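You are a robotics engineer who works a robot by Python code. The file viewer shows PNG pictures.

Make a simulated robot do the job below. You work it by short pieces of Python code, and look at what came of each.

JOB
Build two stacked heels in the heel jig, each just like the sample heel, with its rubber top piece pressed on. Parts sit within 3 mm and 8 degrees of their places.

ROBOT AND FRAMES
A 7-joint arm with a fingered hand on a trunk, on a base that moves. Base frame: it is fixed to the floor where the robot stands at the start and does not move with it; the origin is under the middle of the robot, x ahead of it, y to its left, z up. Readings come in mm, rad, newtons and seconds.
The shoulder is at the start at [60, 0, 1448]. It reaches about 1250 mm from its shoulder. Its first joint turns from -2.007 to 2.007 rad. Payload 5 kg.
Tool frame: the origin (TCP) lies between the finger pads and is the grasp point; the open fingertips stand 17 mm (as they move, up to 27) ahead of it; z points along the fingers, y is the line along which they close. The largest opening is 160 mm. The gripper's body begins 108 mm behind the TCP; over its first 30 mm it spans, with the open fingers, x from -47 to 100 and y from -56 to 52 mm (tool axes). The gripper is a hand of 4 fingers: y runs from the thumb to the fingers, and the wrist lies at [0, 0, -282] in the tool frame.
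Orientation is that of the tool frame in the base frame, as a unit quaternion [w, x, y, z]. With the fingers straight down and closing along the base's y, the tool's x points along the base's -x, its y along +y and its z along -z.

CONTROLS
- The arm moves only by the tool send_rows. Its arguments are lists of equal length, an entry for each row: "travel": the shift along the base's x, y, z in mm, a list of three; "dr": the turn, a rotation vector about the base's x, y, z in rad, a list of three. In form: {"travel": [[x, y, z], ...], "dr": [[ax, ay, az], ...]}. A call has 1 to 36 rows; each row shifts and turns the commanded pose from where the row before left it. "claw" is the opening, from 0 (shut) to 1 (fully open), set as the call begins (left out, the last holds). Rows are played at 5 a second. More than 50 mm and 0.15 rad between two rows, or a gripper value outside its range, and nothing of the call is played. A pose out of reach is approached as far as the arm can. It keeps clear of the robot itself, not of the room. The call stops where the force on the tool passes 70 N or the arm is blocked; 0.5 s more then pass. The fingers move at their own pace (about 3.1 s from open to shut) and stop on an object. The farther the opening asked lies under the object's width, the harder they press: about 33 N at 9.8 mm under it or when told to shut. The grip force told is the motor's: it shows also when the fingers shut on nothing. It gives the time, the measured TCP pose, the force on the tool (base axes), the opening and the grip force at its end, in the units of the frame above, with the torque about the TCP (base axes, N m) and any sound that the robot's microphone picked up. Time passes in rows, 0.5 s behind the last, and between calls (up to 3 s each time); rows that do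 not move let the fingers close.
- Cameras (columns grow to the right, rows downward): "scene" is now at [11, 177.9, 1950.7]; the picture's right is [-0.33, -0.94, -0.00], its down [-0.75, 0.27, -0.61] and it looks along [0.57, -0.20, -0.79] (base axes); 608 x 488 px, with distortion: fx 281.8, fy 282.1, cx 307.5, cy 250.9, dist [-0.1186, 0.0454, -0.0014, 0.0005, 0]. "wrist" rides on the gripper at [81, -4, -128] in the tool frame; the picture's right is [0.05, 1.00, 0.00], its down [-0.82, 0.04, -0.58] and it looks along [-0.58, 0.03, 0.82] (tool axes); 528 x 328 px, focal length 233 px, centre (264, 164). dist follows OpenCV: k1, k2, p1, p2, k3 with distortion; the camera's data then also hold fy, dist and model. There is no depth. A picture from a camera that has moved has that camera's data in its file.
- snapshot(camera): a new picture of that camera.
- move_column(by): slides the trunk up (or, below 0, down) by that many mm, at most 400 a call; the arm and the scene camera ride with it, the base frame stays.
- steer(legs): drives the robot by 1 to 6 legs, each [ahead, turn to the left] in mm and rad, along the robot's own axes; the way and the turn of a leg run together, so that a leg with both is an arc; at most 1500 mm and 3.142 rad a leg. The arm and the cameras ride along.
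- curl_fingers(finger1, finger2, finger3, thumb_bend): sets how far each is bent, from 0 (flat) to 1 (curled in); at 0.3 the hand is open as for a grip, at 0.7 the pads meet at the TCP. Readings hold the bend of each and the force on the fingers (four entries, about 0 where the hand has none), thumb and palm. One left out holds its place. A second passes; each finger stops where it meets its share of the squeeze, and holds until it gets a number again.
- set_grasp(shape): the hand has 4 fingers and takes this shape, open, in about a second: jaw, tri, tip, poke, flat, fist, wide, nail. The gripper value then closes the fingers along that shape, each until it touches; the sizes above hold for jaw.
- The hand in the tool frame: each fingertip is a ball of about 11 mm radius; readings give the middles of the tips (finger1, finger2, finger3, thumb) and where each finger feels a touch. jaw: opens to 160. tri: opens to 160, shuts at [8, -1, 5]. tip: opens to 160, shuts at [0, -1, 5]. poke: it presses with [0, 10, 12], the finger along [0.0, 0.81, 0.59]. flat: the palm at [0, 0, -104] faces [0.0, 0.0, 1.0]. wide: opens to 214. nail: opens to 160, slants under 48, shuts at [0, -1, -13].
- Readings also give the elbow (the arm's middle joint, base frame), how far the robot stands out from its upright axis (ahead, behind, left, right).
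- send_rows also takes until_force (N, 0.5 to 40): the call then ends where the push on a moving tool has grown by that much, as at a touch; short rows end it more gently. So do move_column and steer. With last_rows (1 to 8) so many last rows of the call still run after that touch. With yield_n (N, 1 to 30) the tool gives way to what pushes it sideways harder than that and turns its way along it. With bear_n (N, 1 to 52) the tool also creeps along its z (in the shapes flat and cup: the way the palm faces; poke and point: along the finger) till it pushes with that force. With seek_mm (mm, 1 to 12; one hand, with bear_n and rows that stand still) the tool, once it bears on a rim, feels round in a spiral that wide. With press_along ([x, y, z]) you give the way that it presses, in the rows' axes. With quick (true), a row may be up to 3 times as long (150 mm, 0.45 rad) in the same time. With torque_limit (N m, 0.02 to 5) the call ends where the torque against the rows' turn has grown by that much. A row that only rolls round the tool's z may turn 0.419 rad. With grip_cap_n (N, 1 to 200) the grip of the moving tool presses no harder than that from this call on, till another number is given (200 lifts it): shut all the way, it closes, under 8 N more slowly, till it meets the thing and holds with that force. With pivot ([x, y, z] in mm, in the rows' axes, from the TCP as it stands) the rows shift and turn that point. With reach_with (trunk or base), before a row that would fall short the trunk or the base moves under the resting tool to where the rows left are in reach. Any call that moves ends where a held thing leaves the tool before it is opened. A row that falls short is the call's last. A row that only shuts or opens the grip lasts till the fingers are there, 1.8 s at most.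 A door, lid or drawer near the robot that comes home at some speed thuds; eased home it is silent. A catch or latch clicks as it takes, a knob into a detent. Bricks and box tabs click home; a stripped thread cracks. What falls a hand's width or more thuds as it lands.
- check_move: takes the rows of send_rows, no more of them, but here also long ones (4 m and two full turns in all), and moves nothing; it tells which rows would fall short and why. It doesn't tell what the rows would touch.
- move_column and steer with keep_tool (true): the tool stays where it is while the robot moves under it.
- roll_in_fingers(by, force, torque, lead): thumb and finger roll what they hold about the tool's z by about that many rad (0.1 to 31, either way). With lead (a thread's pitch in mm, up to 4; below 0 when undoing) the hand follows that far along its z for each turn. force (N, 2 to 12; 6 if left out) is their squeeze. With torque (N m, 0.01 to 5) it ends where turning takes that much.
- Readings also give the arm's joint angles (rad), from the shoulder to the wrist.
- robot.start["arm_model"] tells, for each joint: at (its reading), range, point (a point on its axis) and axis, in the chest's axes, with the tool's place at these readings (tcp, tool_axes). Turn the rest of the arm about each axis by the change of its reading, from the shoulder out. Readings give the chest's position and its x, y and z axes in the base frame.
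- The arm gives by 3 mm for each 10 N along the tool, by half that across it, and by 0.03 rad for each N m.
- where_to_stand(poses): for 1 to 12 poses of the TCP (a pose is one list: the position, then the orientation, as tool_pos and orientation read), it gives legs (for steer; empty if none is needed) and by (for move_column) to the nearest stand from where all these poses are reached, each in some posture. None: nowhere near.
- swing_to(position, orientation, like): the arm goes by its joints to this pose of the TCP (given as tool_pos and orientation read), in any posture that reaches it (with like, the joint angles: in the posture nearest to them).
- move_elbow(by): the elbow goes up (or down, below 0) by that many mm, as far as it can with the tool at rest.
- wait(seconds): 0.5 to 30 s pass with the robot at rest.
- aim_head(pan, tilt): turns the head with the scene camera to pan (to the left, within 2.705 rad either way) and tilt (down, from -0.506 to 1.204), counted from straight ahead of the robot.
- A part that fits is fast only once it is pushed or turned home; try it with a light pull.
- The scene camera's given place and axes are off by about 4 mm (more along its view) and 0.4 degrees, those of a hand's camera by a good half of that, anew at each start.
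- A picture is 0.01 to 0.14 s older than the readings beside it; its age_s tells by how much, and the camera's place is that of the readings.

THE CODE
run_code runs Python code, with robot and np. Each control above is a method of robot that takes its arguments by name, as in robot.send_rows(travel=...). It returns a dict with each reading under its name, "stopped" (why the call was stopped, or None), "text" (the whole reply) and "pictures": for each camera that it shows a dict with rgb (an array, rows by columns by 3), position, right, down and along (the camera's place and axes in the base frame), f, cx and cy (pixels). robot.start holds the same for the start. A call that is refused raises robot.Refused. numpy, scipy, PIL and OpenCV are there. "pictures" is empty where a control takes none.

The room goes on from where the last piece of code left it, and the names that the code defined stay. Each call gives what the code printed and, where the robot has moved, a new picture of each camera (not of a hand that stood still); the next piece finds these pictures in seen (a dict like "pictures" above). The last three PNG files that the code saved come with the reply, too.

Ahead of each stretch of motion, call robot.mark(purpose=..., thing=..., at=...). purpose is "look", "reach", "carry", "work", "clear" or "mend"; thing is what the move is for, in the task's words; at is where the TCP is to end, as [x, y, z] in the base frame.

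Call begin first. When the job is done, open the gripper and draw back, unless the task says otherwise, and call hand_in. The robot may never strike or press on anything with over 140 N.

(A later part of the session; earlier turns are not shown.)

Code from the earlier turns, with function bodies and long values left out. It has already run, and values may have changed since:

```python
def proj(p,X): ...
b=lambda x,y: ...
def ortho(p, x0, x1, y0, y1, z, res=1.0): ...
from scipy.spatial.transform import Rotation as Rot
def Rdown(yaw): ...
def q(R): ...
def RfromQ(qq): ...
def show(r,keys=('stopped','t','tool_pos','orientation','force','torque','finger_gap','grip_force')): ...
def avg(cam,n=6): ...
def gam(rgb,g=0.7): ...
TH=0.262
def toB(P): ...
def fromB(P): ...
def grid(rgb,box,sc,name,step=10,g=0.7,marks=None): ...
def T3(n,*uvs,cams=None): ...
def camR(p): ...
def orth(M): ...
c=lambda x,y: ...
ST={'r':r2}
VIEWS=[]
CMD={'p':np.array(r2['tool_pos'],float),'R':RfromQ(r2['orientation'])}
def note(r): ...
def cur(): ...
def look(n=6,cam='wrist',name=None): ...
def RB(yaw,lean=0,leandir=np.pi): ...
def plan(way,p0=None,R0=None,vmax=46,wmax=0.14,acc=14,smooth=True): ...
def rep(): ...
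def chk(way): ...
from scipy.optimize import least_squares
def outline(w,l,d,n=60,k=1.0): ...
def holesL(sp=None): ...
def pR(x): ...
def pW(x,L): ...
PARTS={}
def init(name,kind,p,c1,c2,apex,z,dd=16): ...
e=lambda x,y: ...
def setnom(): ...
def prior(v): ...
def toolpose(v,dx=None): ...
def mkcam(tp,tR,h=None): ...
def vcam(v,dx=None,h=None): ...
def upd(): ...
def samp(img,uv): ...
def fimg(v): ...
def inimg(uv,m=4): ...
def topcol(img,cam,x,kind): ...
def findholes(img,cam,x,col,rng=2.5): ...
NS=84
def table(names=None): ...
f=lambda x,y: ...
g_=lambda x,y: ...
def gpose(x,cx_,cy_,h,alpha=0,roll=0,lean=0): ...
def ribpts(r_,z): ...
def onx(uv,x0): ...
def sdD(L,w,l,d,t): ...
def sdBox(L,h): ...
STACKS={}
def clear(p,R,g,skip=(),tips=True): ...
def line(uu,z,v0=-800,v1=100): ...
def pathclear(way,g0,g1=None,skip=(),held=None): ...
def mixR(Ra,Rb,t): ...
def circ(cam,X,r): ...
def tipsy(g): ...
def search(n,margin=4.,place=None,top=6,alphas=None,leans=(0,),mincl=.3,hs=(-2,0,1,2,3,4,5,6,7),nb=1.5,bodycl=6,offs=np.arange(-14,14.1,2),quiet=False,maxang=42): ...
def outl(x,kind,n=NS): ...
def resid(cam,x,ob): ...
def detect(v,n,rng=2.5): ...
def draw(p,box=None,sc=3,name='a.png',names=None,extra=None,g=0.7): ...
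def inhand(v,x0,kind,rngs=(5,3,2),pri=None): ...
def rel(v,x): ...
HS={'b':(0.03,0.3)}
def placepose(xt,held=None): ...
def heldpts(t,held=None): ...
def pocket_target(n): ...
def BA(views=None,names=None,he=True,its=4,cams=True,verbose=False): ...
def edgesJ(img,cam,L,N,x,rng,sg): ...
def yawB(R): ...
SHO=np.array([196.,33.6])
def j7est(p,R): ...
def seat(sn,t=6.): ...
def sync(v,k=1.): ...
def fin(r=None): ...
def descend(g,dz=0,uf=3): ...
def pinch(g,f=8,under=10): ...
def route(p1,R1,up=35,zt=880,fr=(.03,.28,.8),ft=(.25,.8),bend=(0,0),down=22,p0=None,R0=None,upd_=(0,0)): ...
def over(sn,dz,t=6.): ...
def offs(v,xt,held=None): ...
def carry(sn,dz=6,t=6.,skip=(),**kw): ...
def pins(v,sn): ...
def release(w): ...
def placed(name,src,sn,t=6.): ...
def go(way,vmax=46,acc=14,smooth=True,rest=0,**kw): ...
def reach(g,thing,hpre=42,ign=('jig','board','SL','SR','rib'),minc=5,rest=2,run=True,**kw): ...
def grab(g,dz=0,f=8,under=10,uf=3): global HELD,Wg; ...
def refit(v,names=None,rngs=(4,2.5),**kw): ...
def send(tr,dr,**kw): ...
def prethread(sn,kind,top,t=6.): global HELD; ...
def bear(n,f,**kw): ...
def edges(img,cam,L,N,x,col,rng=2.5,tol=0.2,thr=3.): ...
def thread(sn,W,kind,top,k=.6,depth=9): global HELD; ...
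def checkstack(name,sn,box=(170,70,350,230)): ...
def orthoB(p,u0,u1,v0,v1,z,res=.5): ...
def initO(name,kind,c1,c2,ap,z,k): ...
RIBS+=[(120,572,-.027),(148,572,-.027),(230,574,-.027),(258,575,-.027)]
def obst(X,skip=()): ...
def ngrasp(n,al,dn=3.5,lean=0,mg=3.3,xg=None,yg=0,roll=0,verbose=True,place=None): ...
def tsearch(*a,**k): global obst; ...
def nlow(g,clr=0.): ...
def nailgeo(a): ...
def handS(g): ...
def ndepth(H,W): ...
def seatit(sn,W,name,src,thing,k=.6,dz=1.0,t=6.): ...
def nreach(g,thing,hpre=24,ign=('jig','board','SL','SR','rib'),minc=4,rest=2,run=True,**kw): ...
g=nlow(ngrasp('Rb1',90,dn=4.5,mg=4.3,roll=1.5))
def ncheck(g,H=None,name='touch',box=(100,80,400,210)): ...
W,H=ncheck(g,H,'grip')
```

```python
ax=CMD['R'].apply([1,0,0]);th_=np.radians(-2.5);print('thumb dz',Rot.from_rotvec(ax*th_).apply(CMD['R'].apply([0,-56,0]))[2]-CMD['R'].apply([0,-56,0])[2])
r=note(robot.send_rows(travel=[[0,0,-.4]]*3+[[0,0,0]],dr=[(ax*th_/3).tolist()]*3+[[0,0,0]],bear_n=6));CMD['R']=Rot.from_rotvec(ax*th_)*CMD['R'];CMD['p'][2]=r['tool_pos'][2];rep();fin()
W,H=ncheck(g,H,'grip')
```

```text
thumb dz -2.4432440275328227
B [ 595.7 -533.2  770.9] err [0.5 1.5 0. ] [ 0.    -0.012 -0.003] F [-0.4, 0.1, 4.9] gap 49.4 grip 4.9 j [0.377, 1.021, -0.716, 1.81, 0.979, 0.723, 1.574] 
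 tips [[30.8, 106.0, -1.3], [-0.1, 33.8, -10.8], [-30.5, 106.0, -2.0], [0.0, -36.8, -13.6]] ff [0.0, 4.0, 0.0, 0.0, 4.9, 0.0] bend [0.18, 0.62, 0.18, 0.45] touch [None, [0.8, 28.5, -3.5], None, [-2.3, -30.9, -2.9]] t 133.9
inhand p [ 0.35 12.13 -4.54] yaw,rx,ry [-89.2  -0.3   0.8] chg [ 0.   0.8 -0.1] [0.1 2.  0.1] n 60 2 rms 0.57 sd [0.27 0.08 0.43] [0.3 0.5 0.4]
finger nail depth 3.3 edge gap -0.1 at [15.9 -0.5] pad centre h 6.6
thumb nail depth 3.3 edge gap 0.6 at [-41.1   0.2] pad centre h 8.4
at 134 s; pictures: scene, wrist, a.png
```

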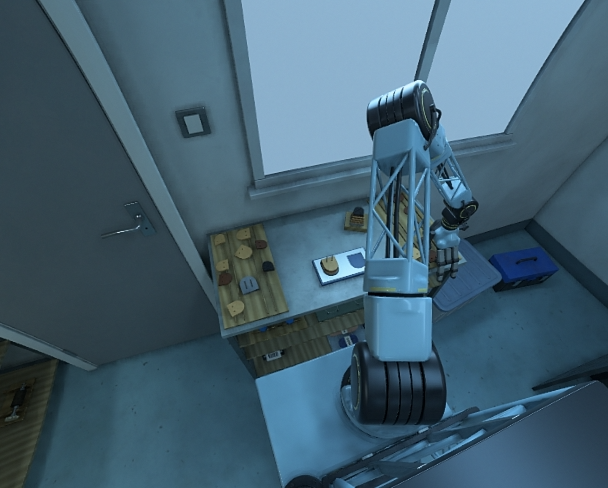

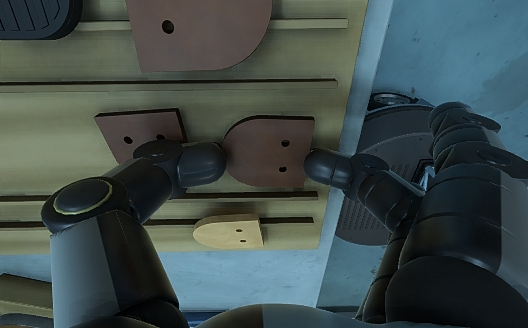

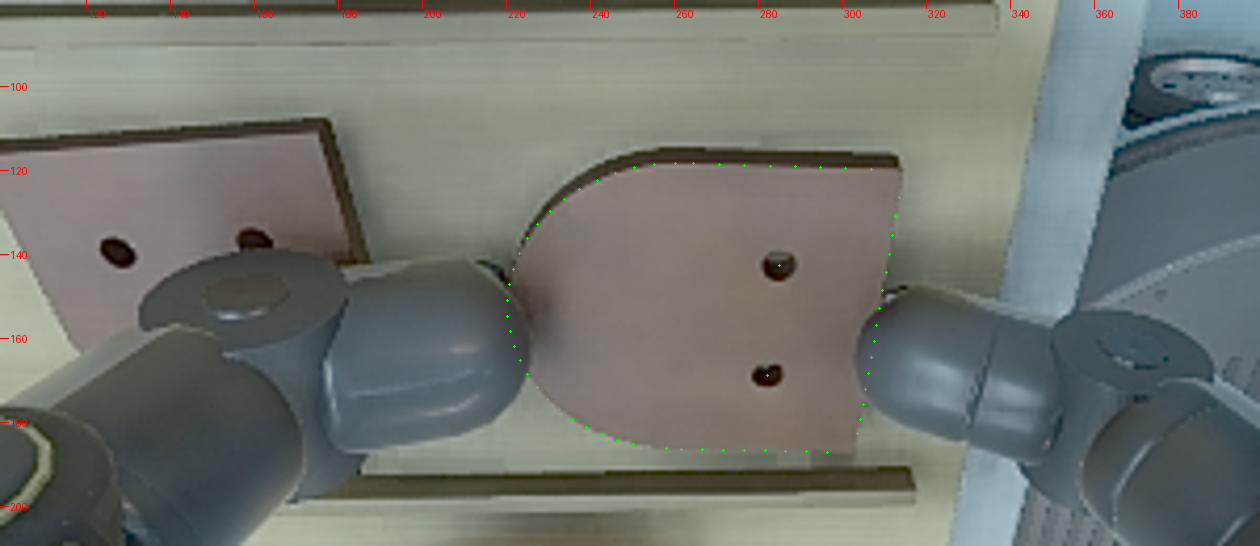

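```python
import inspect,time
print(CMD['p'].round(1), toB(CMD['p']).round(1), ST['r']['finger_gap'], ST['r']['grip_force'])
PARTS['Rb1']['on']=False
pp,_=placepose(seat('SL'),H)
robot.mark(purpose="carry",thing="fourth lift (brown) to the left heel",at=pp.tolist())
r=go([(CMD['p']+[0,0,18],CMD['R'])],vmax=7,acc=4);fin()
W=look(6,name='liftRb1');upd();HELD=inhand(W,H,'brown');ndepth(HELD,W)
draw(W,(100,80,400,210),4.2,'a.png',g=.5,extra=[W['held']],names=['Sr'])
way,pc=carry('SL')
```

```text
[ 713.4 -362.3  770.9] [ 595.2 -534.7  770.9] 49.4 4.9
B [ 597.3 -534.8  786.9] err [ 2. -0. -2.] [-0.002 -0.008  0.   ] F [-0.5, 0.0, -0.4] gap 49.2 grip 7.5 j [0.365, 1.0, -0.735, 1.812, 0.958, 0.744, 1.588] 
 tips [[29.9, 95.5, 3.0], [-0.1, 33.8, -10.8], [-30.3, 96.0, 2.5], [0.3, -36.4, -12.6]] ff [0.0, 4.3, 0.0, 0.0, 4.6, 0.1] bend [0.26, 0.62, 0.26, 0.46] touch [None, [-4.3, 28.5, -0.1], None, [-0.1, -28.0, -0.1]] t 135.0
inhand p [ 0.41 12.57 -2.73] yaw,rx,ry [-89.   -6.4   1.4] chg [0.1 0.4 1.8] [-6.1  0.6  0.2] n 62 2 rms 0.56 sd [0.24 0.08 0.41] [0.4 0.5 0.5]
finger nail depth 1.3 edge gap -0.6 at [15.4 -0.5] pad centre h 8.5
thumb nail depth 2.8 edge gap 0.6 at [-41.1   0.6] pad centre h 8.7
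j7 2.56 -> -1.22 turn 181
[('Rb2', (11.2, 0.0)), ('board', (13.4, 0.0)), ('SL', (14.6, 1.0)), ('rib', (15.0, 0.0))] 26
at 135 s; pictures: scene, wrist, a.png
```

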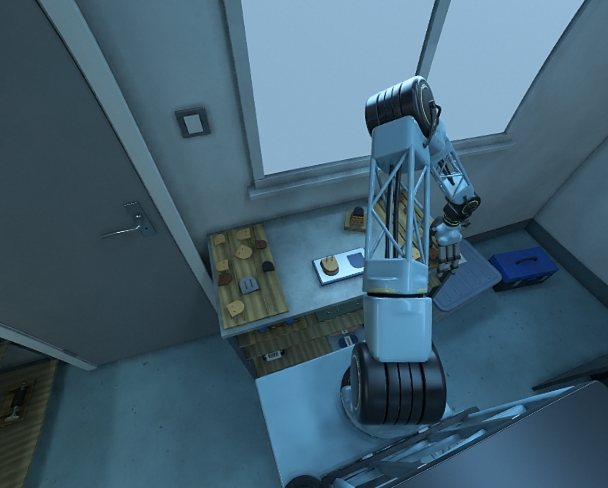

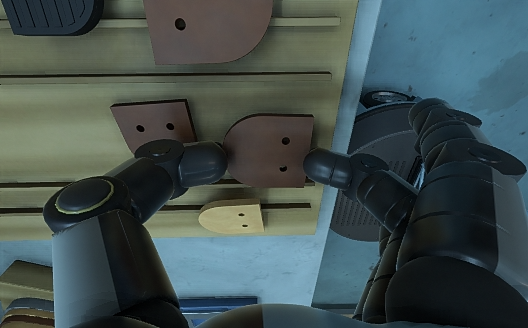

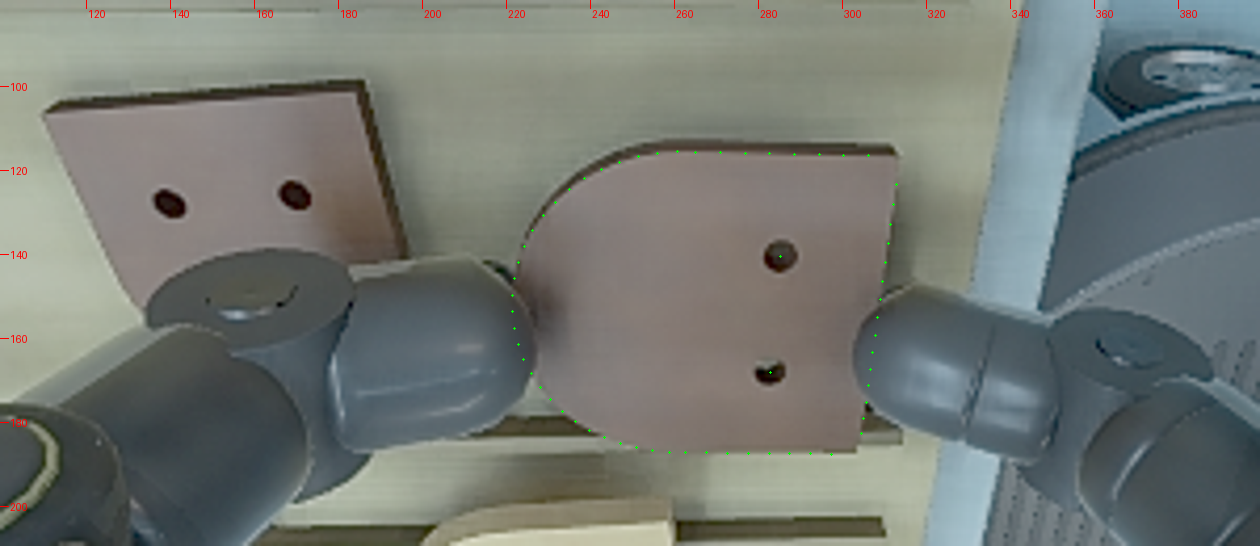

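```python
r=go(way,vmax=36,acc=10,rest=2);fin()
W=prethread('SL','brown',['L3'])
```

```text
B [ 682.9 -125.   844.5] err [ 1.4  1.1 -2.2] [ 0.002  0.004 -0.004] F [-0.3, -0.3, 0.1] gap 46.5 grip 7.5 j [0.337, 0.572, 0.065, 2.239, 0.244, 0.347, -0.45] 
 tips [[31.1, 94.8, 5.0], [0.2, 33.2, -10.9], [-30.1, 95.7, 5.3], [0.3, -36.4, -12.6]] ff [0.0, 5.0, 0.0, 0.1, 5.2, 0.0] bend [0.27, 0.63, 0.27, 0.46] touch [None, [-3.9, 27.6, -1.7], None, [-0.2, -29.1, -0.9]] t 141.0
inhand p [ 1.21 11.86 -4.39] yaw,rx,ry [-90.1  -3.9   0.8] chg [ 0.8 -0.7 -1.7] [ 2.5 -0.6 -1.1] n 36 2 rms 1.78 sd [0.62 0.12 1.09] [0.9 1.  1.3]
{'J': (59, 0, 0.28), 'JR': (84, 0, 0.24)} HE [ 1.1862 -1.4111 -1.6488  0.0006  0.0031  0.0015 -0.4059]
part vs target [-0.51  1.94  5.18] rot(part axes) [ 2.7  -0.33 -1.34]
true-cmd [ 0.18  1.34 -2.5 ] [ 0.002   0.0045 -0.0032]
at 141 s; pictures: scene, wrist, a.png
```

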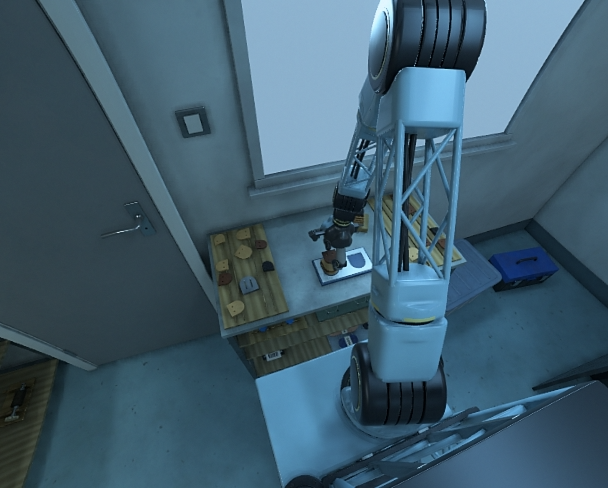

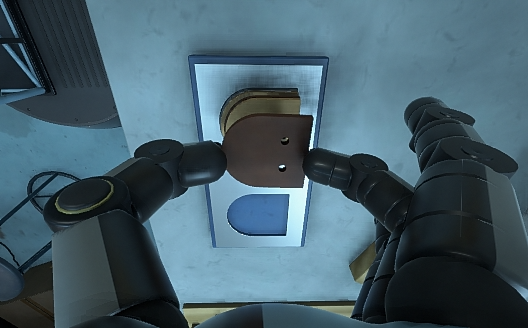

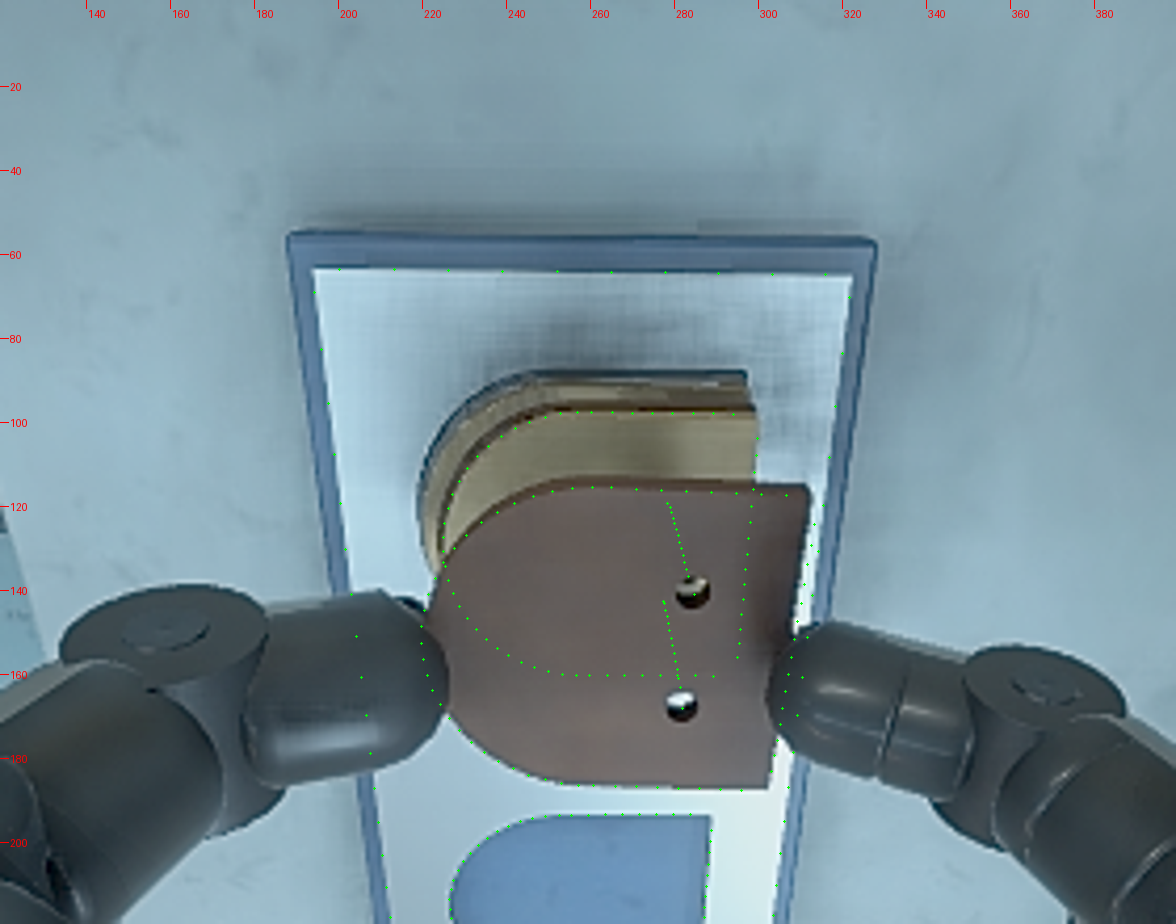

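```python
def findholes2(img,cam,x,col,rng=2.5):
    out=[]
    for i,h in enumerate(holesL()):
        uv=proj(cam,pW(x,h[None]))[0]
        if not inimg(uv,8):continue
        J=np.stack([proj(cam,pW(x,(h+d_)[None]))[0]-uv for d_ in([1,0,0],[0,1,0])],1)
        c=np.zeros(2);an=np.arange(0,2*np.pi,np.pi/16);D_=np.c_[np.cos(an),np.sin(an)];rs=np.arange(5.2,0.3,-.1);ok=False
        for it in range(4):
            C=samp(img,uv+(c+D_[:,None]*rs[None,:,None])@J.T);bg=np.median(C[:,:8].reshape(-1,3),0)
            if np.linalg.norm(bg-col)>.3*np.linalg.norm(col):break
            D=np.linalg.norm(C-bg,axis=-1);P=[]
            for k in range(len(an)):
                j=np.where(D[k]>.13*np.linalg.norm(bg))[0]
                if not len(j) or j[0]<3:continue
                j=j[0];mx=D[k,j:j+11].max()
                if mx<.25*np.linalg.norm(bg):continue
                jj=max(j-4,0)+np.where(D[k,max(j-4,0):]>mx/2)[0][0]
                if jj<1:continue
                f_=(mx/2-D[k,jj-1])/(D[k,jj]-D[k,jj-1]+1e-9);P.append(c+D_[k]*(rs[jj-1]-.1*np.clip(f_,0,1)))
            if len(P)<12:ok=False;break
            P=np.array(P);s=least_squares(lambda y:np.r_[np.linalg.norm(P-y[:2],axis=1)-y[2],(y[2]-2.3)*2],np.r_[c,2.3],loss='cauchy',f_scale=.15);c=s.x[:2];ok=np.median(abs(s.fun))<.2
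        if ok:out.append((i,*(uv+J@c),s.x[2]))
    return np.array(out).reshape(-1,4)
def inhand(v,x0,kind,rngs=(5,3,2),pri=None):
    """fit the held part in the tool frame; x0 = (p,R) of the part in the tool frame"""
    pri=np.array([5,5,4,.2,.2,.2] if pri is None else pri)
    Fl=Rot.from_euler('x',np.pi);cam=mkcam(np.zeros(3),Fl);p0,R0,wld=x0
    Rf=Fl*R0;yaw=np.arctan2(*Rf.apply([1,0,0])[1::-1]);rv=(Rot.from_euler('z',-yaw)*Rf).as_rotvec();x=np.r_[Fl.apply(p0),yaw+rv[2],rv[:2],wld]
    img=fimg(v);xs=x.copy()
    for rng in rngs:
        col=topcol(img,cam,x,kind);L,N=outline(*x[6:9],n=NS)
        E=edges(img,cam,L,N,x,col,rng,tol=.3 if kind=='rub' else .25)
        X=pW(x,L[E[:,0].astype(int)])
        far=np.all([np.linalg.norm(proj(cam,X)-proj(cam,Fl.apply(t_))[0],axis=1)>rr for t_,rr in((v['tips'][1],18.5),(v['tips'][3],22))],0);E=E[far]
        H=np.zeros((0,4))
        if kind in('tan','brown'):
            H=findholes2(img,cam,x,col,rng)
            if len(H)<2 and rng>2.5:H=findholes(img,cam,x,col,rng)
        sol=least_squares(lambda y:np.r_[resid(cam,np.r_[y,wld],(E,H)),(y-xs[:6])/pri],x[:6],loss='cauchy',f_scale=1.5,x_scale=[1,1,1,.02,.02,.02]);x=np.r_[sol.x,wld]
    sd=np.sqrt(np.diag(np.linalg.inv(sol.jac.T@sol.jac)))
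    p,R=Fl.inv().apply(x[:3]),Fl.inv()*pR(x)
    print('inhand p',p.round(2),'yaw,rx,ry',np.degrees(x[3:6]).round(1),'chg',(p-p0).round(1),np.degrees((R0.inv()*R).as_rotvec()).round(1),'n',len(E),len(H),'rms',np.sqrt(np.mean(sol.fun[:-6]**2)).round(2),'sd',sd[:3].round(2),np.degrees(sd[3:]).round(1),'holes',H[:,1:].round(2).tolist())
    v['held']=proj(cam,pW(x,np.vstack([outline(*wld)[0],holesL()])));v['heldE']=E[:,1:3]
    return p,R,wld
Wl=[v for v in VIEWS if v['name']=='liftRb1'][0]
H1=inhand(Wl,H,'brown')
H2=inhand(W,H1,'brown',rngs=(3,2))
H3=inhand(W,H1,'brown',rngs=(3,2),pri=[1,1,.6,.02,.03,.02])
draw(W,(200,90,330,200),8,'a.png',g=.6,extra=[W['heldE'],W['held'][-2:]],names=['Sr'])
```

```text
inhand p [ 0.32 12.54 -2.48] yaw,rx,ry [-89.2  -6.6   1.7] chg [-0.   0.4  2.1] [-6.2  0.9  0. ] n 64 2 rms 0.48 sd [0.23 0.08 0.39] [0.4 0.5 0.5] holes [[285.37, 140.55, 2.55], [282.9, 168.03, 2.52]]
inhand p [ 0.88 11.78 -3.67] yaw,rx,ry [-89.3  -4.8   0.2] chg [ 0.6 -0.8 -1.2] [ 1.8 -1.4 -0.2] n 44 2 rms 0.95 sd [0.35 0.09 0.58] [0.4 0.7 0.6] holes [[284.54, 140.75, 2.58], [281.91, 168.17, 2.55]]
inhand p [ 0.54 11.82 -3.  ] yaw,rx,ry [-89.5  -5.2   0.8] chg [ 0.2 -0.7 -0.5] [ 1.4 -0.9 -0.4] n 44 2 rms 1.04 sd [0.28 0.09 0.47] [0.4 0.6 0.6] holes [[284.54, 140.76, 2.59], [281.84, 168.0, 2.64]]
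at 141 s; pictures: a.png
```

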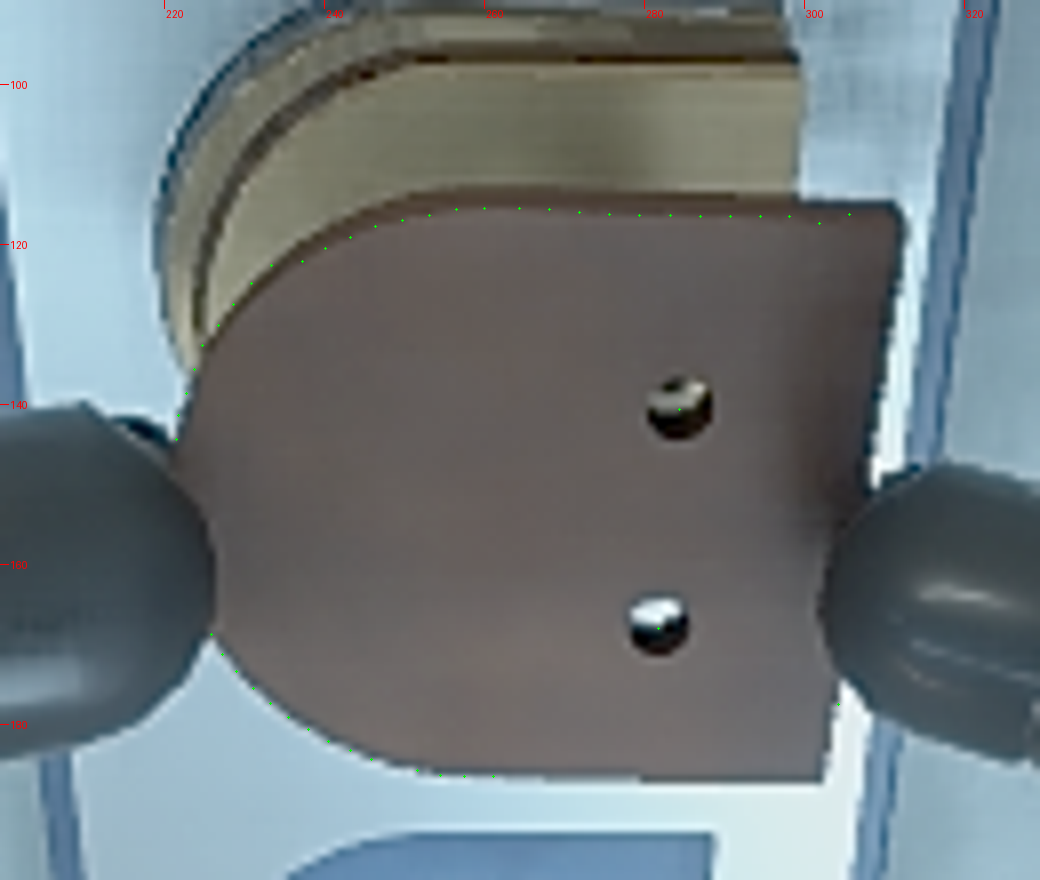

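```python
HELD=((H1[0]*[1,0,1]+H3[0]*[1,2,1])/2,Rot.concatenate([H1[1],H3[1]]).mean(),H1[2]);print(HELD[0])
offs(W,over('SL',0))
def thread(sn,W,kind,top,k=.6,depth=9):
    global HELD
    sync(W,k)
    p1,pRr=placepose(over(sn,1.5));p2,_=placepose(over(sn,-depth))
    tr=[];a_=p1-CMD['p'];n1=max(2,int(np.ceil(np.linalg.norm(a_)/2.5)));n2=int(np.ceil((depth+1.5)/2.7));rv=(pRr*CMD['R'].inv()).as_rotvec()
    r=send([a_/n1]*n1+[(p2-p1)/n2]*n2,[rv/n1]*n1+[[0,0,0]]*n2,until_force=2);rep();fin();print('stopped',r['stopped'])
    W=look(8,name='thrc');upd();H2=inhand(W,HELD,kind,rngs=(3,2),pri=[1.5,1.5,1.5,.04,.06,.04]);refit(W,names=['J','JR' if sn=='SL' else 'JL'],rngs=(3,2));offs(W,over(sn,0));sync(W,0)
    draw(W,(200,70,330,200),7,'a.png',g=.6,extra=[W['held'],pins(W,sn)],names=['J']);return W
robot.mark(purpose="carry",thing="fourth lift (brown) onto the pins of the left heel",at=placepose(seat('SL'))[0].tolist())
W=thread('SL',W,'brown',['L3'],k=.7)
```

```text
[ 0.4294539  11.82108227 -2.73709172]
part vs target [-0.56  1.36  3.45] rot(part axes) [ 0.67  0.08 -0.56]
true-cmd [ 0.18  1.34 -2.5 ] [ 0.002   0.0045 -0.0032]
B [ 682.9 -126.2  831.8] err [0.6 0.  0.1] [0.002 0.004 0.003] F [0.1, -0.3, -0.1] gap 46.5 grip 7.4 j [0.323, 0.599, 0.054, 2.232, 0.232, 0.328, -0.449] 
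 tips [[31.1, 94.8, 5.0], [0.2, 33.2, -10.9], [-30.1, 95.7, 5.3], [0.3, -36.4, -12.6]] ff [0.0, 4.9, 0.0, 0.0, 5.1, 0.1] bend [0.27, 0.63, 0.27, 0.46] touch [None, [-4.1, 26.1, -1.4], None, [0.1, -28.9, -0.7]] t 142.6
stopped None
inhand p [ 0.61 11.75 -3.24] yaw,rx,ry [-89.6  -4.8   0.8] chg [ 0.2 -0.1 -0.5] [ 1.1 -0.4 -0.2] n 44 2 rms 1.08 sd [0.31 0.08 0.53] [0.4 0.7 0.6] holes [[284.45, 140.63, 2.62], [281.75, 168.13, 2.64]]
{'J': (60, 0, 0.29), 'JR': (84, 0, 0.28)} HE [ 1.2315 -1.4022 -1.6486  0.0006  0.003   0.0015 -0.3761]
part vs target [ 0.48 -0.06 -8.74] rot(part axes) [0.14 0.26 0.19]
true-cmd [ 0.46 -0.09  0.31] [0.0015 0.0049 0.0033]
at 143 s; pictures: scene, wrist, a.png
```

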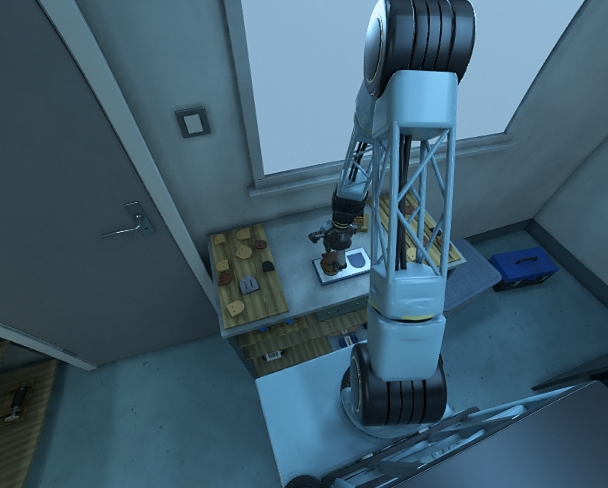

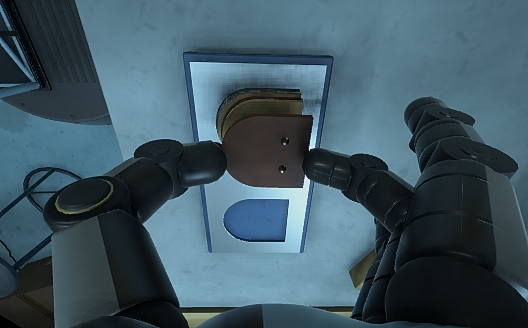

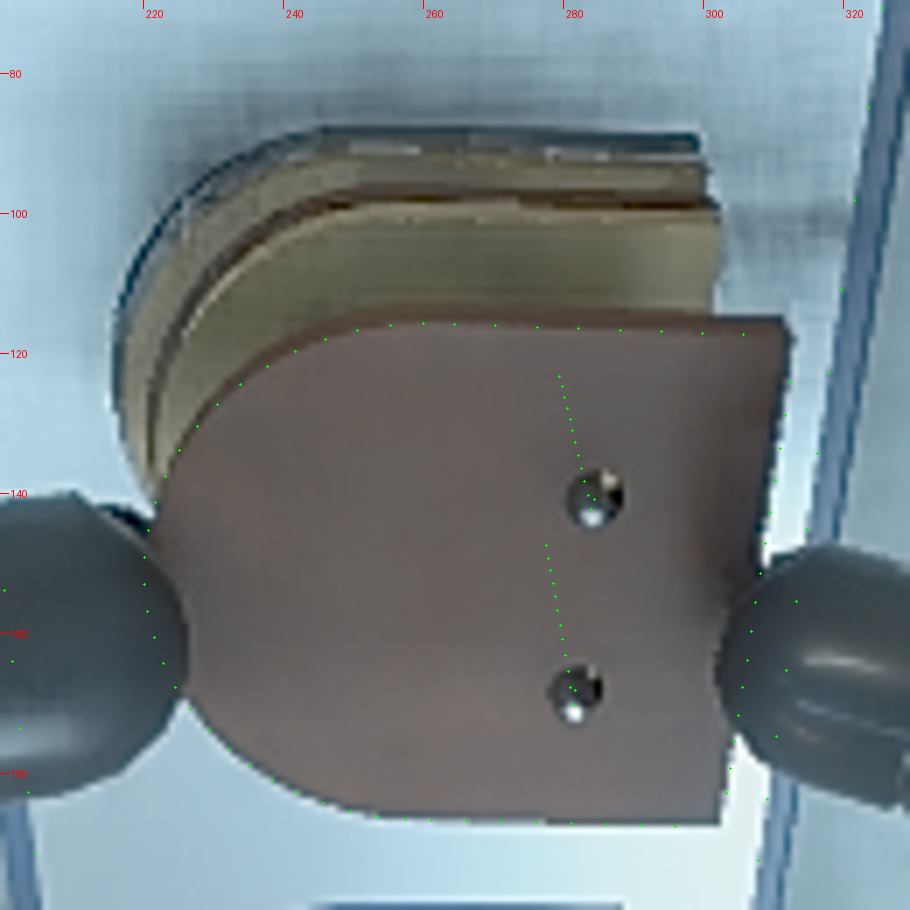

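```python
W=seatit('SL',W,'L4','Rb1','fourth lift on the left heel')
```

```text
true-cmd [ 0.46 -0.09  0.31] [0.0015 0.0049 0.0033]
B [ 683.3 -126.2  807.2] err [1.  0.  0.5] [ 0.001 -0.005  0.006] F [-0.5, -0.5, 0.2] gap 46.5 grip 7.1 j [0.335, 0.651, 0.07, 2.231, 0.236, 0.269, -0.457] 
 tips [[31.1, 94.8, 5.0], [0.2, 33.2, -10.9], [-30.1, 95.7, 5.3], [0.3, -36.4, -12.6]] ff [0.0, 5.0, 0.1, 0.0, 5.4, 0.0] bend [0.27, 0.63, 0.27, 0.46] touch [None, [-4.8, 27.2, -0.7], None, [1.8, -28.8, -1.4]] t 144.3
above seat [1.  0.  1.5]
B [ 683.  -126.1  809. ] err [ 0.8  0.1 -1.6] [ 0.001 -0.005  0.006] F [1.9, -0.2, -0.8] gap 51.2 grip 0.0 j [0.333, 0.642, 0.068, 2.232, 0.236, 0.274, -0.457] 
 tips [[30.6, 106.1, -1.2], [0.0, 36.8, -7.4], [-30.1, 105.9, -1.2], [-0.4, -39.4, -9.6]] ff [0.0, 0.1, 0.0, 0.0, 0.0, 0.0] bend [0.18, 0.6, 0.18, 0.47] touch None t 145.2
{'J': (61, 0, 0.28), 'JR': (84, 0, 0.3), 'L4': (48, 1, 0.89)} HE [ 1.2702 -1.3913 -1.6485  0.0006  0.003   0.0015 -0.3486]
L4   [ 694.  -126.8  808.3] yaw -2.3 tilt rx,ry [-0.8 -0.5] wld [51.4 56.4 16. ] sd [0.61 0.15] [0.7 0.7]
seat [ 694.  -126.7  808.7]
true-cmd [ 0.55  0.25 -0.33] [-0.001  -0.0042  0.0036]
at 145 s; pictures: scene, wrist, a.png
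```

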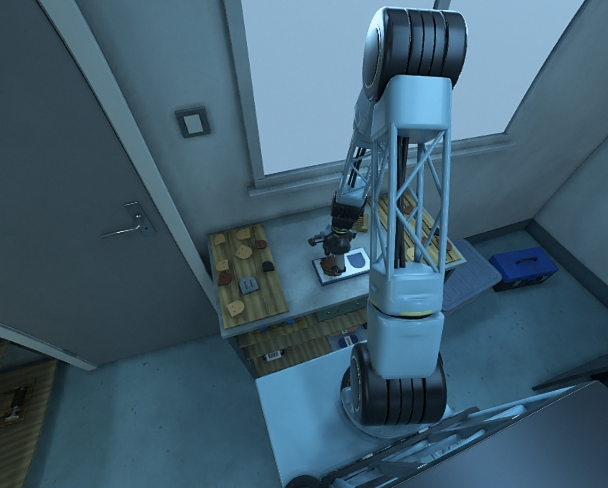

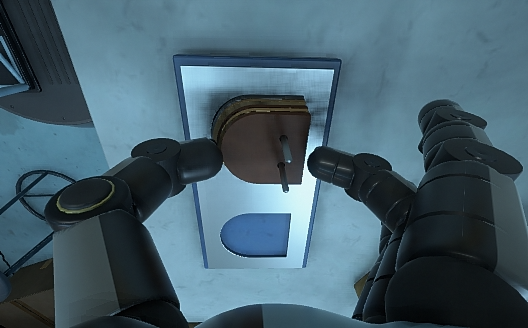

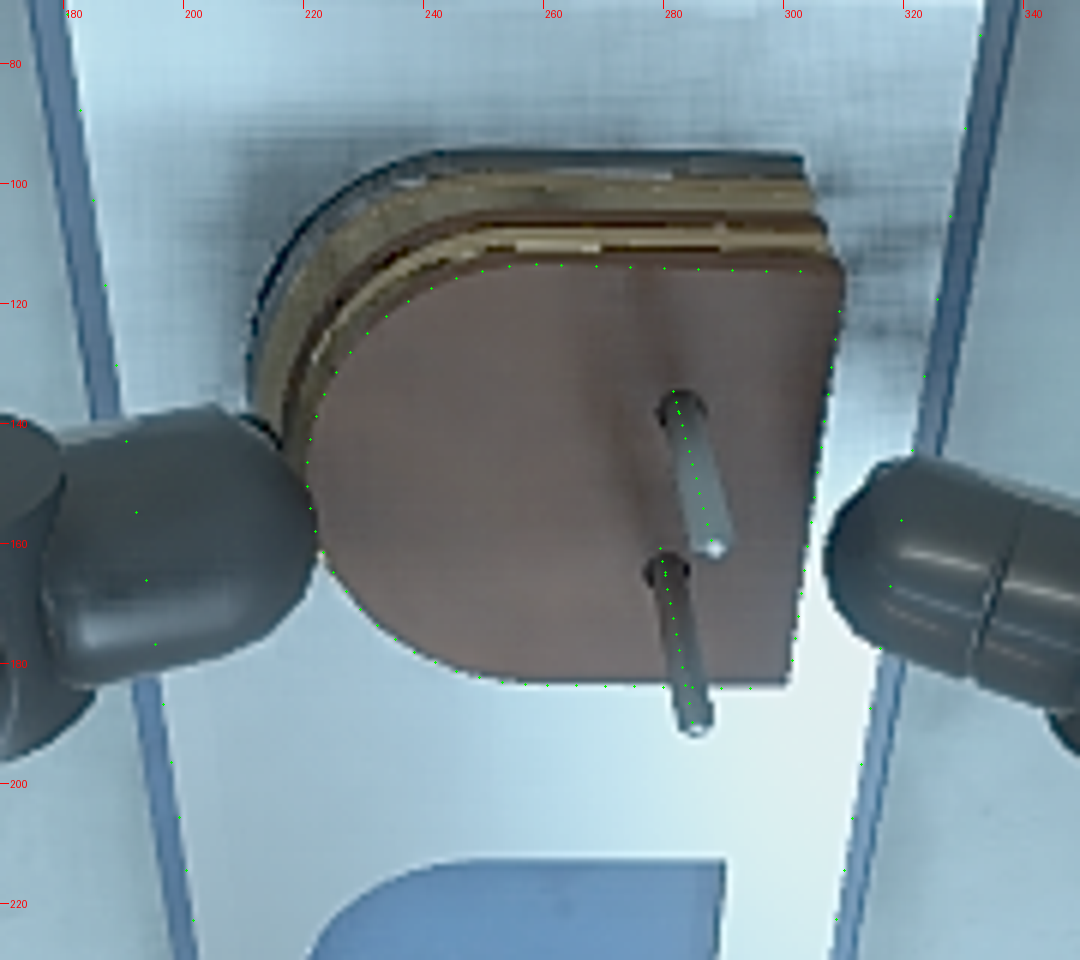

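```python
table([n for n in PARTS if PARTS[n]['on']])
print(RIBS)
for al in(0,90,180,270):
    for lean in(-12,0,12):
        g=ngrasp('LtF',al,dn=4.5,mg=4,lean=lean,place=seat('SL'))
print('j7 now',j7est(CMD['p'],CMD['R']))
```

```text
Rt1  [ 618.2 -464.   782. ] yaw -176.9 tilt rx,ry [14.1 -1.2] wld [49.5 54.  16. ] sd [0.2  0.07] [0.1 0.1]
Rb2  [ 668.6 -550.4  776. ] yaw -88.3 tilt rx,ry [-0.2 -0.1] wld [47.3 51.3 16. ] sd [0.21 0.06] [0.1 0.1]
Rb3  [ 636.5 -618.5  781.4] yaw -0.4 tilt rx,ry [11.6 -0.1] wld [55.6 61.7 16. ] sd [0.22 0.1 ] [0.1 0.1]
Rr   [ 700.3 -627.2  781.8] yaw -2.3 tilt rx,ry [12.   0.2] wld [41.1 43.4 16. ] sd [0.27 0.17] [0.2 0.2]
Rb5  [ 846.9 -587.4  783.9] yaw -86.5 tilt rx,ry [ -1.2 -15.7] wld [43.1 46.2 16.1] sd [0.23 0.06] [0.1 0.1]
Rb6  [ 939.3 -565.6  779.1] yaw 81.2 tilt rx,ry [-1.5  9.8] wld [51.4 56.4 16. ] sd [0.27 0.13] [0.2 0.2]
JR   [ 691.6 -236.7  778.7] yaw -1.7 tilt rx,ry [-0. -0.] wld [61.7 68.8 16. ] sd [0.2 0.1] [0.1 0.1]
J    [ 676.1 -181.4  778.7] yaw -1.7 tilt rx,ry [0. 0.] wld [207.8 103.9   0. ] sd [0.2 0.2] [0.  0.1]
LtA  [952.3 248.1 781.7] yaw 178.7 tilt rx,ry [15.7 -0.1] wld [45.1 48.8 16. ] sd [1.55 0.15] [0.3 0.4]
LtB  [950.8 136.7 783.4] yaw -96.4 tilt rx,ry [ 1.  -9.2] wld [53.5 59.1 16. ] sd [3.48 0.15] [0.8 0.7]
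LtC  [871.1 175.8 778.2] yaw 43.4 tilt rx,ry [-4.1  3.8] wld [57.9 64.3 16. ] sd [0.53 0.12] [0.4 0.2]
Lb1  [880.6  95.7 780. ] yaw 85.0 tilt rx,ry [  0. -14.] wld [43.  46.3 16. ] sd [0. 0.] [0. 0.]
LtD  [826.5 249.9 780. ] yaw -95.5 tilt rx,ry [0. 0.] wld [45.1 48.8 16. ] sd [0. 0.] [0. 0.]
Lb2  [759.8 258.5 781.7] yaw 80.8 tilt rx,ry [1.5 5.8] wld [47.1 51.4 16. ] sd [3.48 0.15] [1.6 1. ]
Lr   [758.6  92.6 782. ] yaw 175.6 tilt rx,ry [-14.   0.] wld [41.1 43.6 16. ] sd [0. 0.] [0. 0.]
Lp   [694.8 179.2 780.2] yaw -175.3 tilt rx,ry [-0.2  0.1] wld [59.7 66.7 16. ] sd [0.34 0.1 ] [0.2 0.2]
LtF  [629.6 249.5 783. ] yaw 102.1 tilt rx,ry [0.4 0.2] wld [49.2 53.9 16. ] sd [0.35 0.09] [0.2 0.2]
[(-605.3, 556, -0.027), (-577.5, 556, -0.027), (-496, 558, -0.027), (-468.2, 559, -0.027), (114.2, 580, -0.027), (142.2, 580, -0.027), (222.7, 582, -0.027), (251, 584, -0.027)]
LtF al 0 lean -12 open 48.3 shut 41.0 B [631.4 240.5 776.2] j7 -2.43 {'nails': (-0.0, 'rib'), 'hand': (-0.1, 'rib'), 'idle': (-14.9, 'board'), 'place': (2.0, 'SL'), 'j7place': np.float64(0.25)}
LtF al 0 lean 0 open 48.3 shut 41.0 B [631.3 241.  776.1] j7 -2.32 {'nails': (0.1, 'rib'), 'hand': (-6.1, 'Lb2'), 'idle': (-8.8, 'board'), 'place': (2.2, 'SL'), 'j7place': np.float64(0.26)}
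LtF al 0 lean 12 open 48.3 shut 41.0 B [631.2 241.4 776.2] j7 -2.21 {'nails': (0.1, 'rib'), 'hand': (-12.7, 'Lb2'), 'idle': (-14.8, 'board'), 'place': (2.0, 'SL'), 'j7place': np.float64(0.29)}
LtF al 90 lean -12 open 51.4 shut 45.3 B [632.3 238.8 776.3] j7 2.36 {'nails': (3.7, 'board'), 'hand': (4.8, 'board'), 'idle': (-5.3, 'board'), 'place': (1.0, 'SL'), 'j7place': np.float64(-1.42)}
LtF al 90 lean 0 open 51.4 shut 45.3 B [631.8 238.7 776.2] j7 2.40 {'nails': (4.3, 'board'), 'hand': (5.0, 'board'), 'idle': (0.5, 'board'), 'place': (1.1, 'SL'), 'j7place': np.float64(-1.31)}
LtF al 90 lean 12 open 51.4 shut 45.3 B [631.4 238.6 776.3] j7 2.43 {'nails': (3.6, 'board'), 'hand': (4.8, 'board'), 'idle': (-5.6, 'board'), 'place': (1.0, 'SL'), 'j7place': np.float64(-1.19)}
LtF al 180 lean -12 open 48.3 shut 41.0 B [631.2 241.5 776.2] j7 0.93 {'nails': (0.4, 'rib'), 'hand': (-0.1, 'rib'), 'idle': (-4.8, 'board'), 'place': (2.0, 'SL'), 'j7place': np.float64(-2.86)}
LtF al 180 lean 0 open 48.3 shut 41.0 B [631.4 241.  776.1] j7 0.82 {'nails': (0.4, 'rib'), 'hand': (0.2, 'rib'), 'idle': (0.3, 'rib'), 'place': (2.2, 'SL'), 'j7place': np.float64(-2.88)}
LtF al 180 lean 12 open 48.3 shut 41.0 B [631.5 240.5 776.2] j7 0.71 {'nails': (0.4, 'rib'), 'hand': (-0.1, 'rib'), 'idle': (-5.0, 'board'), 'place': (2.0, 'SL'), 'j7place': np.float64(-2.9)}
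LtF al 270 lean -12 open 51.4 shut 45.3 B [631.4 238.6 776.3] j7 -0.71 {'nails': (3.8, 'board'), 'hand': (-11.4, 'Lp'), 'idle': (-13.7, 'board'), 'place': (0.1, 'SL'), 'j7place': np.float64(1.95)}
LtF al 270 lean 0 open 51.4 shut 45.3 B [631.8 238.7 776.2] j7 -0.75 {'nails': (4.5, 'board'), 'hand': (1.6, 'Lp'), 'idle': (-8.9, 'Lp'), 'place': (0.3, 'SL'), 'j7place': np.float64(1.83)}
LtF al 270 lean 12 open 51.4 shut 45.3 B [632.3 238.8 776.3] j7 -0.79 {'nails': (3.8, 'board'), 'hand': (-3.7, 'rib'), 'idle': (-13.4, 'board'), 'place': (0.1, 'SL'), 'j7place': np.float64(1.72)}
j7 now (np.float64(-1.2362657944541107), np.float64(0.2788178614418608))
at 145 s; pictures: none, as the robot has not moved
```

```python
g=ngrasp('LtF',90,dn=4.5,mg=4,place=seat('SL'))
W=nreach(g,'fifth lift (tan) on the left tray',up=48)
```

```text
LtF al 90 lean 0 open 51.4 shut 45.3 B [631.8 238.7 776.2] j7 2.40 {'nails': (4.3, 'board'), 'hand': (5.0, 'board'), 'idle': (0.5, 'board'), 'place': (1.1, 'SL'), 'j7place': np.float64(-1.31)}
j7 -1.24 -> 2.4 turn -255
[('SL', (0.1, 0.0)), ('LtF', (15.6, 1.0)), ('rib', (24.5, 1.0)), ('board', (28.3, 1.0))] 35
B [639.1 182.1 870.2] err [  7.2 -56.6  70. ] [-0.009  0.01   0.728] F [-0.2, 1.2, -0.2] gap 51.5 grip 0.0 j [-1.485, 1.44, -1.506, 2.257, 1.491, 1.438, 3.011] 
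 tips [[30.0, 123.5, -14.7], [-0.8, 36.7, -8.7], [-30.0, 124.3, -14.7], [0.3, -39.4, -10.5]] ff [0.0, 0.0, 0.1, 0.0, 0.0, 0.1] bend [0.02, 0.6, 0.02, 0.42] touch None t 152.8
{'LtB': (33, 0, 1.06), 'Lb1': (84, 2, 0.52), 'LtD': (84, 2, 0.39), 'Lb2': (84, 2, 1.64), 'Lp': (58, 0, 0.47), 'LtF': (70, 1, 0.78)} HE [ 1.2968 -1.3842 -1.6486  0.0007  0.0029  0.0013 -0.3158]
LtF  [629.5 249.7 783. ] yaw 102.3 tilt rx,ry [0.3 0.1] wld [49.2 53.8 15.9] sd [0.33 0.09] [0.2 0.2]
moved [-0.1  0.2 -0. ]
true-cmd [  8.47 -57.33  69.01] [-0.0092  0.01    0.7301]
at 153 s; pictures: scene, wrist, a.png
```

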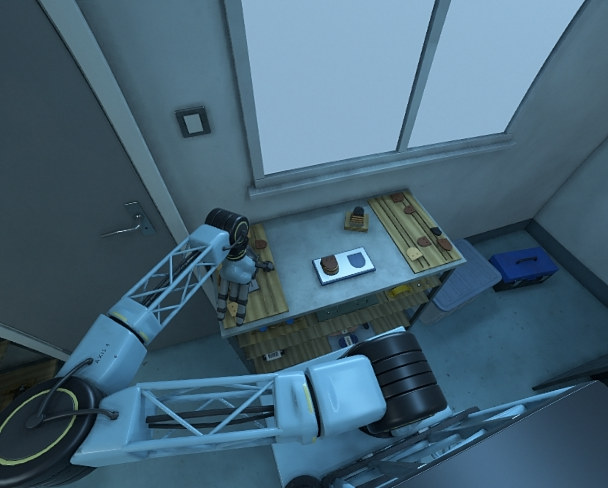

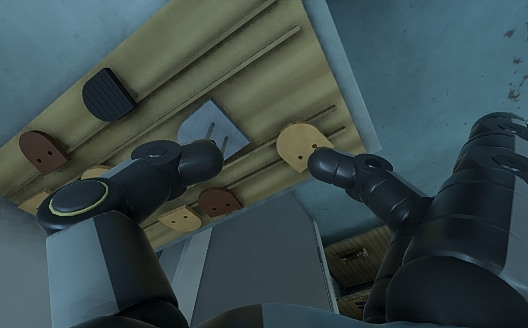

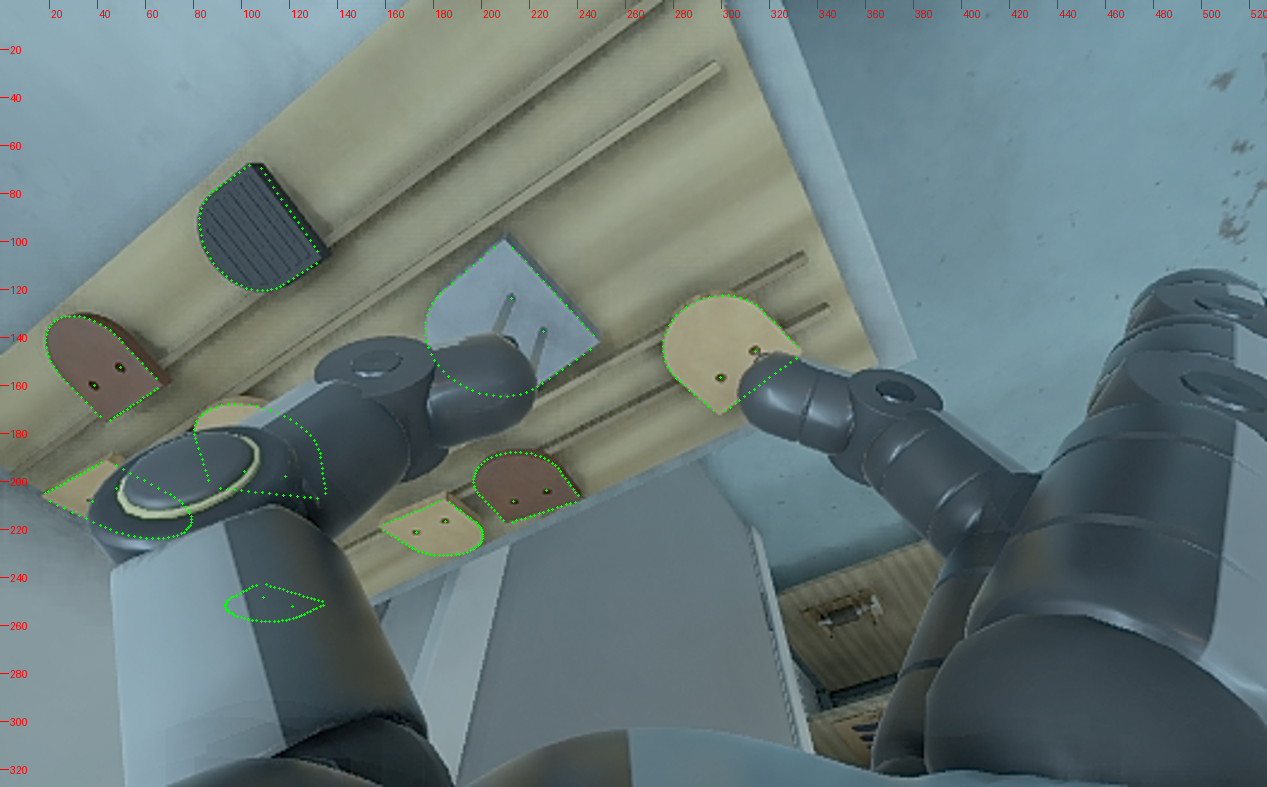

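```python
def j7est(p,R):
    w=p+R.apply([0,0,-282]);az=-(np.arctan2(w[1]-SHO[1],w[0]-SHO[0])-TH)
    return float((np.pi/2-az-yawB(R)+np.pi)%(2*np.pi)-np.pi),float(az)
def route(p1,R1,up=35,zt=880,fr=(.03,.28,.8),ft=(.25,.8),bend=(0,0),down=22,p0=None,R0=None,upd_=(0,0),wa=0,wb=0):
    p0=CMD['p'] if p0 is None else p0;R0=CMD['R'] if R0 is None else R0
    (ja,aa),(jb,ab)=j7est(p0,R0),j7est(p1,R1);ja+=2*np.pi*wa;jb+=2*np.pi*wb;dy=-(jb-ja)-(ab-aa)
    Rres=Rot.from_euler('z',-dy)*R1*R0.inv();rv=Rres.as_rotvec()
    Rt=lambda t:Rot.from_euler('z',dy*t)*Rot.from_rotvec(rv*t)*R0
    way=[]
    if up:way.append((p0+fromB([upd_[0],upd_[1],up]),Rt(fr[0])))
    for t,f_ in zip(ft,fr[1:]):
        p=p0+(p1-p0)*t+fromB([bend[0],bend[1],0]);p[2]=zt;way.append((p,Rt(f_)))
    if down:way.append((p1+[0,0,down],R1))
    way.append((p1,R1));j=ST['r']['joint angles'];print('roll',round(ja,2),'(j5+j7 now %.2f)'%(j[4]+j[6]),'->',round(jb,2),'turn',round(np.degrees(dy)),'res',np.degrees(rv).round(0))
    return way
print(robot.check_move(travel=[[0,0,0]],dr=[[0,0,0]])['text'])
CMD['p'],CMD['R']=cur()
print(j7est(*cur()))
for al in(0,90,180,270):g=ngrasp('LtF',al,dn=4.5,mg=4,place=seat('SL'))
g=ngrasp('LtF',180,dn=4.5,mg=4,place=seat('SL'))
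way=[(g['p']+[0,0,52]+(CMD['p']-g['p'])*[.15,.15,0],g['R']),(g['p']+[0,0,24],g['R'])]
print(np.degrees((g['R']*CMD['R'].inv()).as_rotvec()));chk(way);chk(way+[(g['p'],g['R'])])
table(['Lb1','LtD','Lb2','Lp','LtB'])
```

```text
every row is in reach
fingertips at the last pose, as now bent (base frame): [[446.0, 358.0, 885.0], [538.0, 354.0, 879.0], [467.0, 414.0, 885.0], [609.0, 327.0, 881.0]]
(1.0632258039945945, -0.43140616232415485)
LtF al 0 lean 0 open 48.4 shut 41.0 B [631.3 241.2 776.1] j7 -2.82 {'nails': (0.1, 'rib'), 'hand': (-3.5, 'Lb2'), 'idle': (-8.8, 'board'), 'place': (2.2, 'SL'), 'j7place': -1.74}
LtF al 90 lean 0 open 51.4 shut 45.3 B [631.8 238.9 776.2] j7 1.89 {'nails': (4.3, 'board'), 'hand': (5.0, 'board'), 'idle': (0.5, 'board'), 'place': (1.1, 'SL'), 'j7place': 2.97}
LtF al 180 lean 0 open 48.4 shut 41.0 B [631.3 241.3 776.1] j7 0.33 {'nails': (0.4, 'rib'), 'hand': (0.2, 'rib'), 'idle': (0.3, 'rib'), 'place': (2.2, 'SL'), 'j7place': 1.4}
LtF al 270 lean 0 open 51.4 shut 45.3 B [631.8 239.  776.2] j7 -1.25 {'nails': (4.5, 'board'), 'hand': (1.0, 'Lp'), 'idle': (-9.6, 'Lp'), 'place': (0.3, 'SL'), 'j7place': -0.17}
LtF al 180 lean 0 open 48.4 shut 41.0 B [631.3 241.3 776.1] j7 0.33 {'nails': (0.4, 'rib'), 'hand': (0.2, 'rib'), 'idle': (0.3, 'rib'), 'place': (2.2, 'SL'), 'j7place': 1.4}
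[ 0.96236722  0.30415346 48.45519984]
every row is in reach
fingertips at the last pose, as now bent (base frame): [[453.0, 312.0, 815.0], [516.0, 379.0, 809.0], [425.0, 365.0, 816.0], [584.0, 414.0, 811.0]]
every row is in reach
fingertips at the last pose, as now bent (base frame): [[453.0, 312.0, 791.0], [516.0, 379.0, 785.0], [425.0, 366.0, 792.0], [584.0, 414.0, 787.0]]
Lb1  [878.4  96.6 780.5] yaw 87.1 tilt rx,ry [ -0.1 -11.3] wld [43.  46.3 16. ] sd [1.27 0.15] [0.4 0.4]
LtD  [824.  251.5 780.9] yaw -96.8 tilt rx,ry [  1.4 -11.4] wld [45.1 48.8 16. ] sd [1.67 0.15] [0.5 0.4]
Lb2  [764.4 265.7 777.6] yaw 78.8 tilt rx,ry [-1.7  7.3] wld [47.2 51.4 16. ] sd [0.63 0.15] [0.5 0.5]
Lp   [694.7 178.9 780.3] yaw -175.2 tilt rx,ry [-0.2  0.2] wld [59.7 66.7 16. ] sd [0.32 0.09] [0.2 0.2]
LtB  [952.3 137.1 781.7] yaw -95.8 tilt rx,ry [ 1.2 -9. ] wld [53.5 59.1 16. ] sd [0.89 0.15] [0.5 0.4]
at 153 s; pictures: scene, wrist
```

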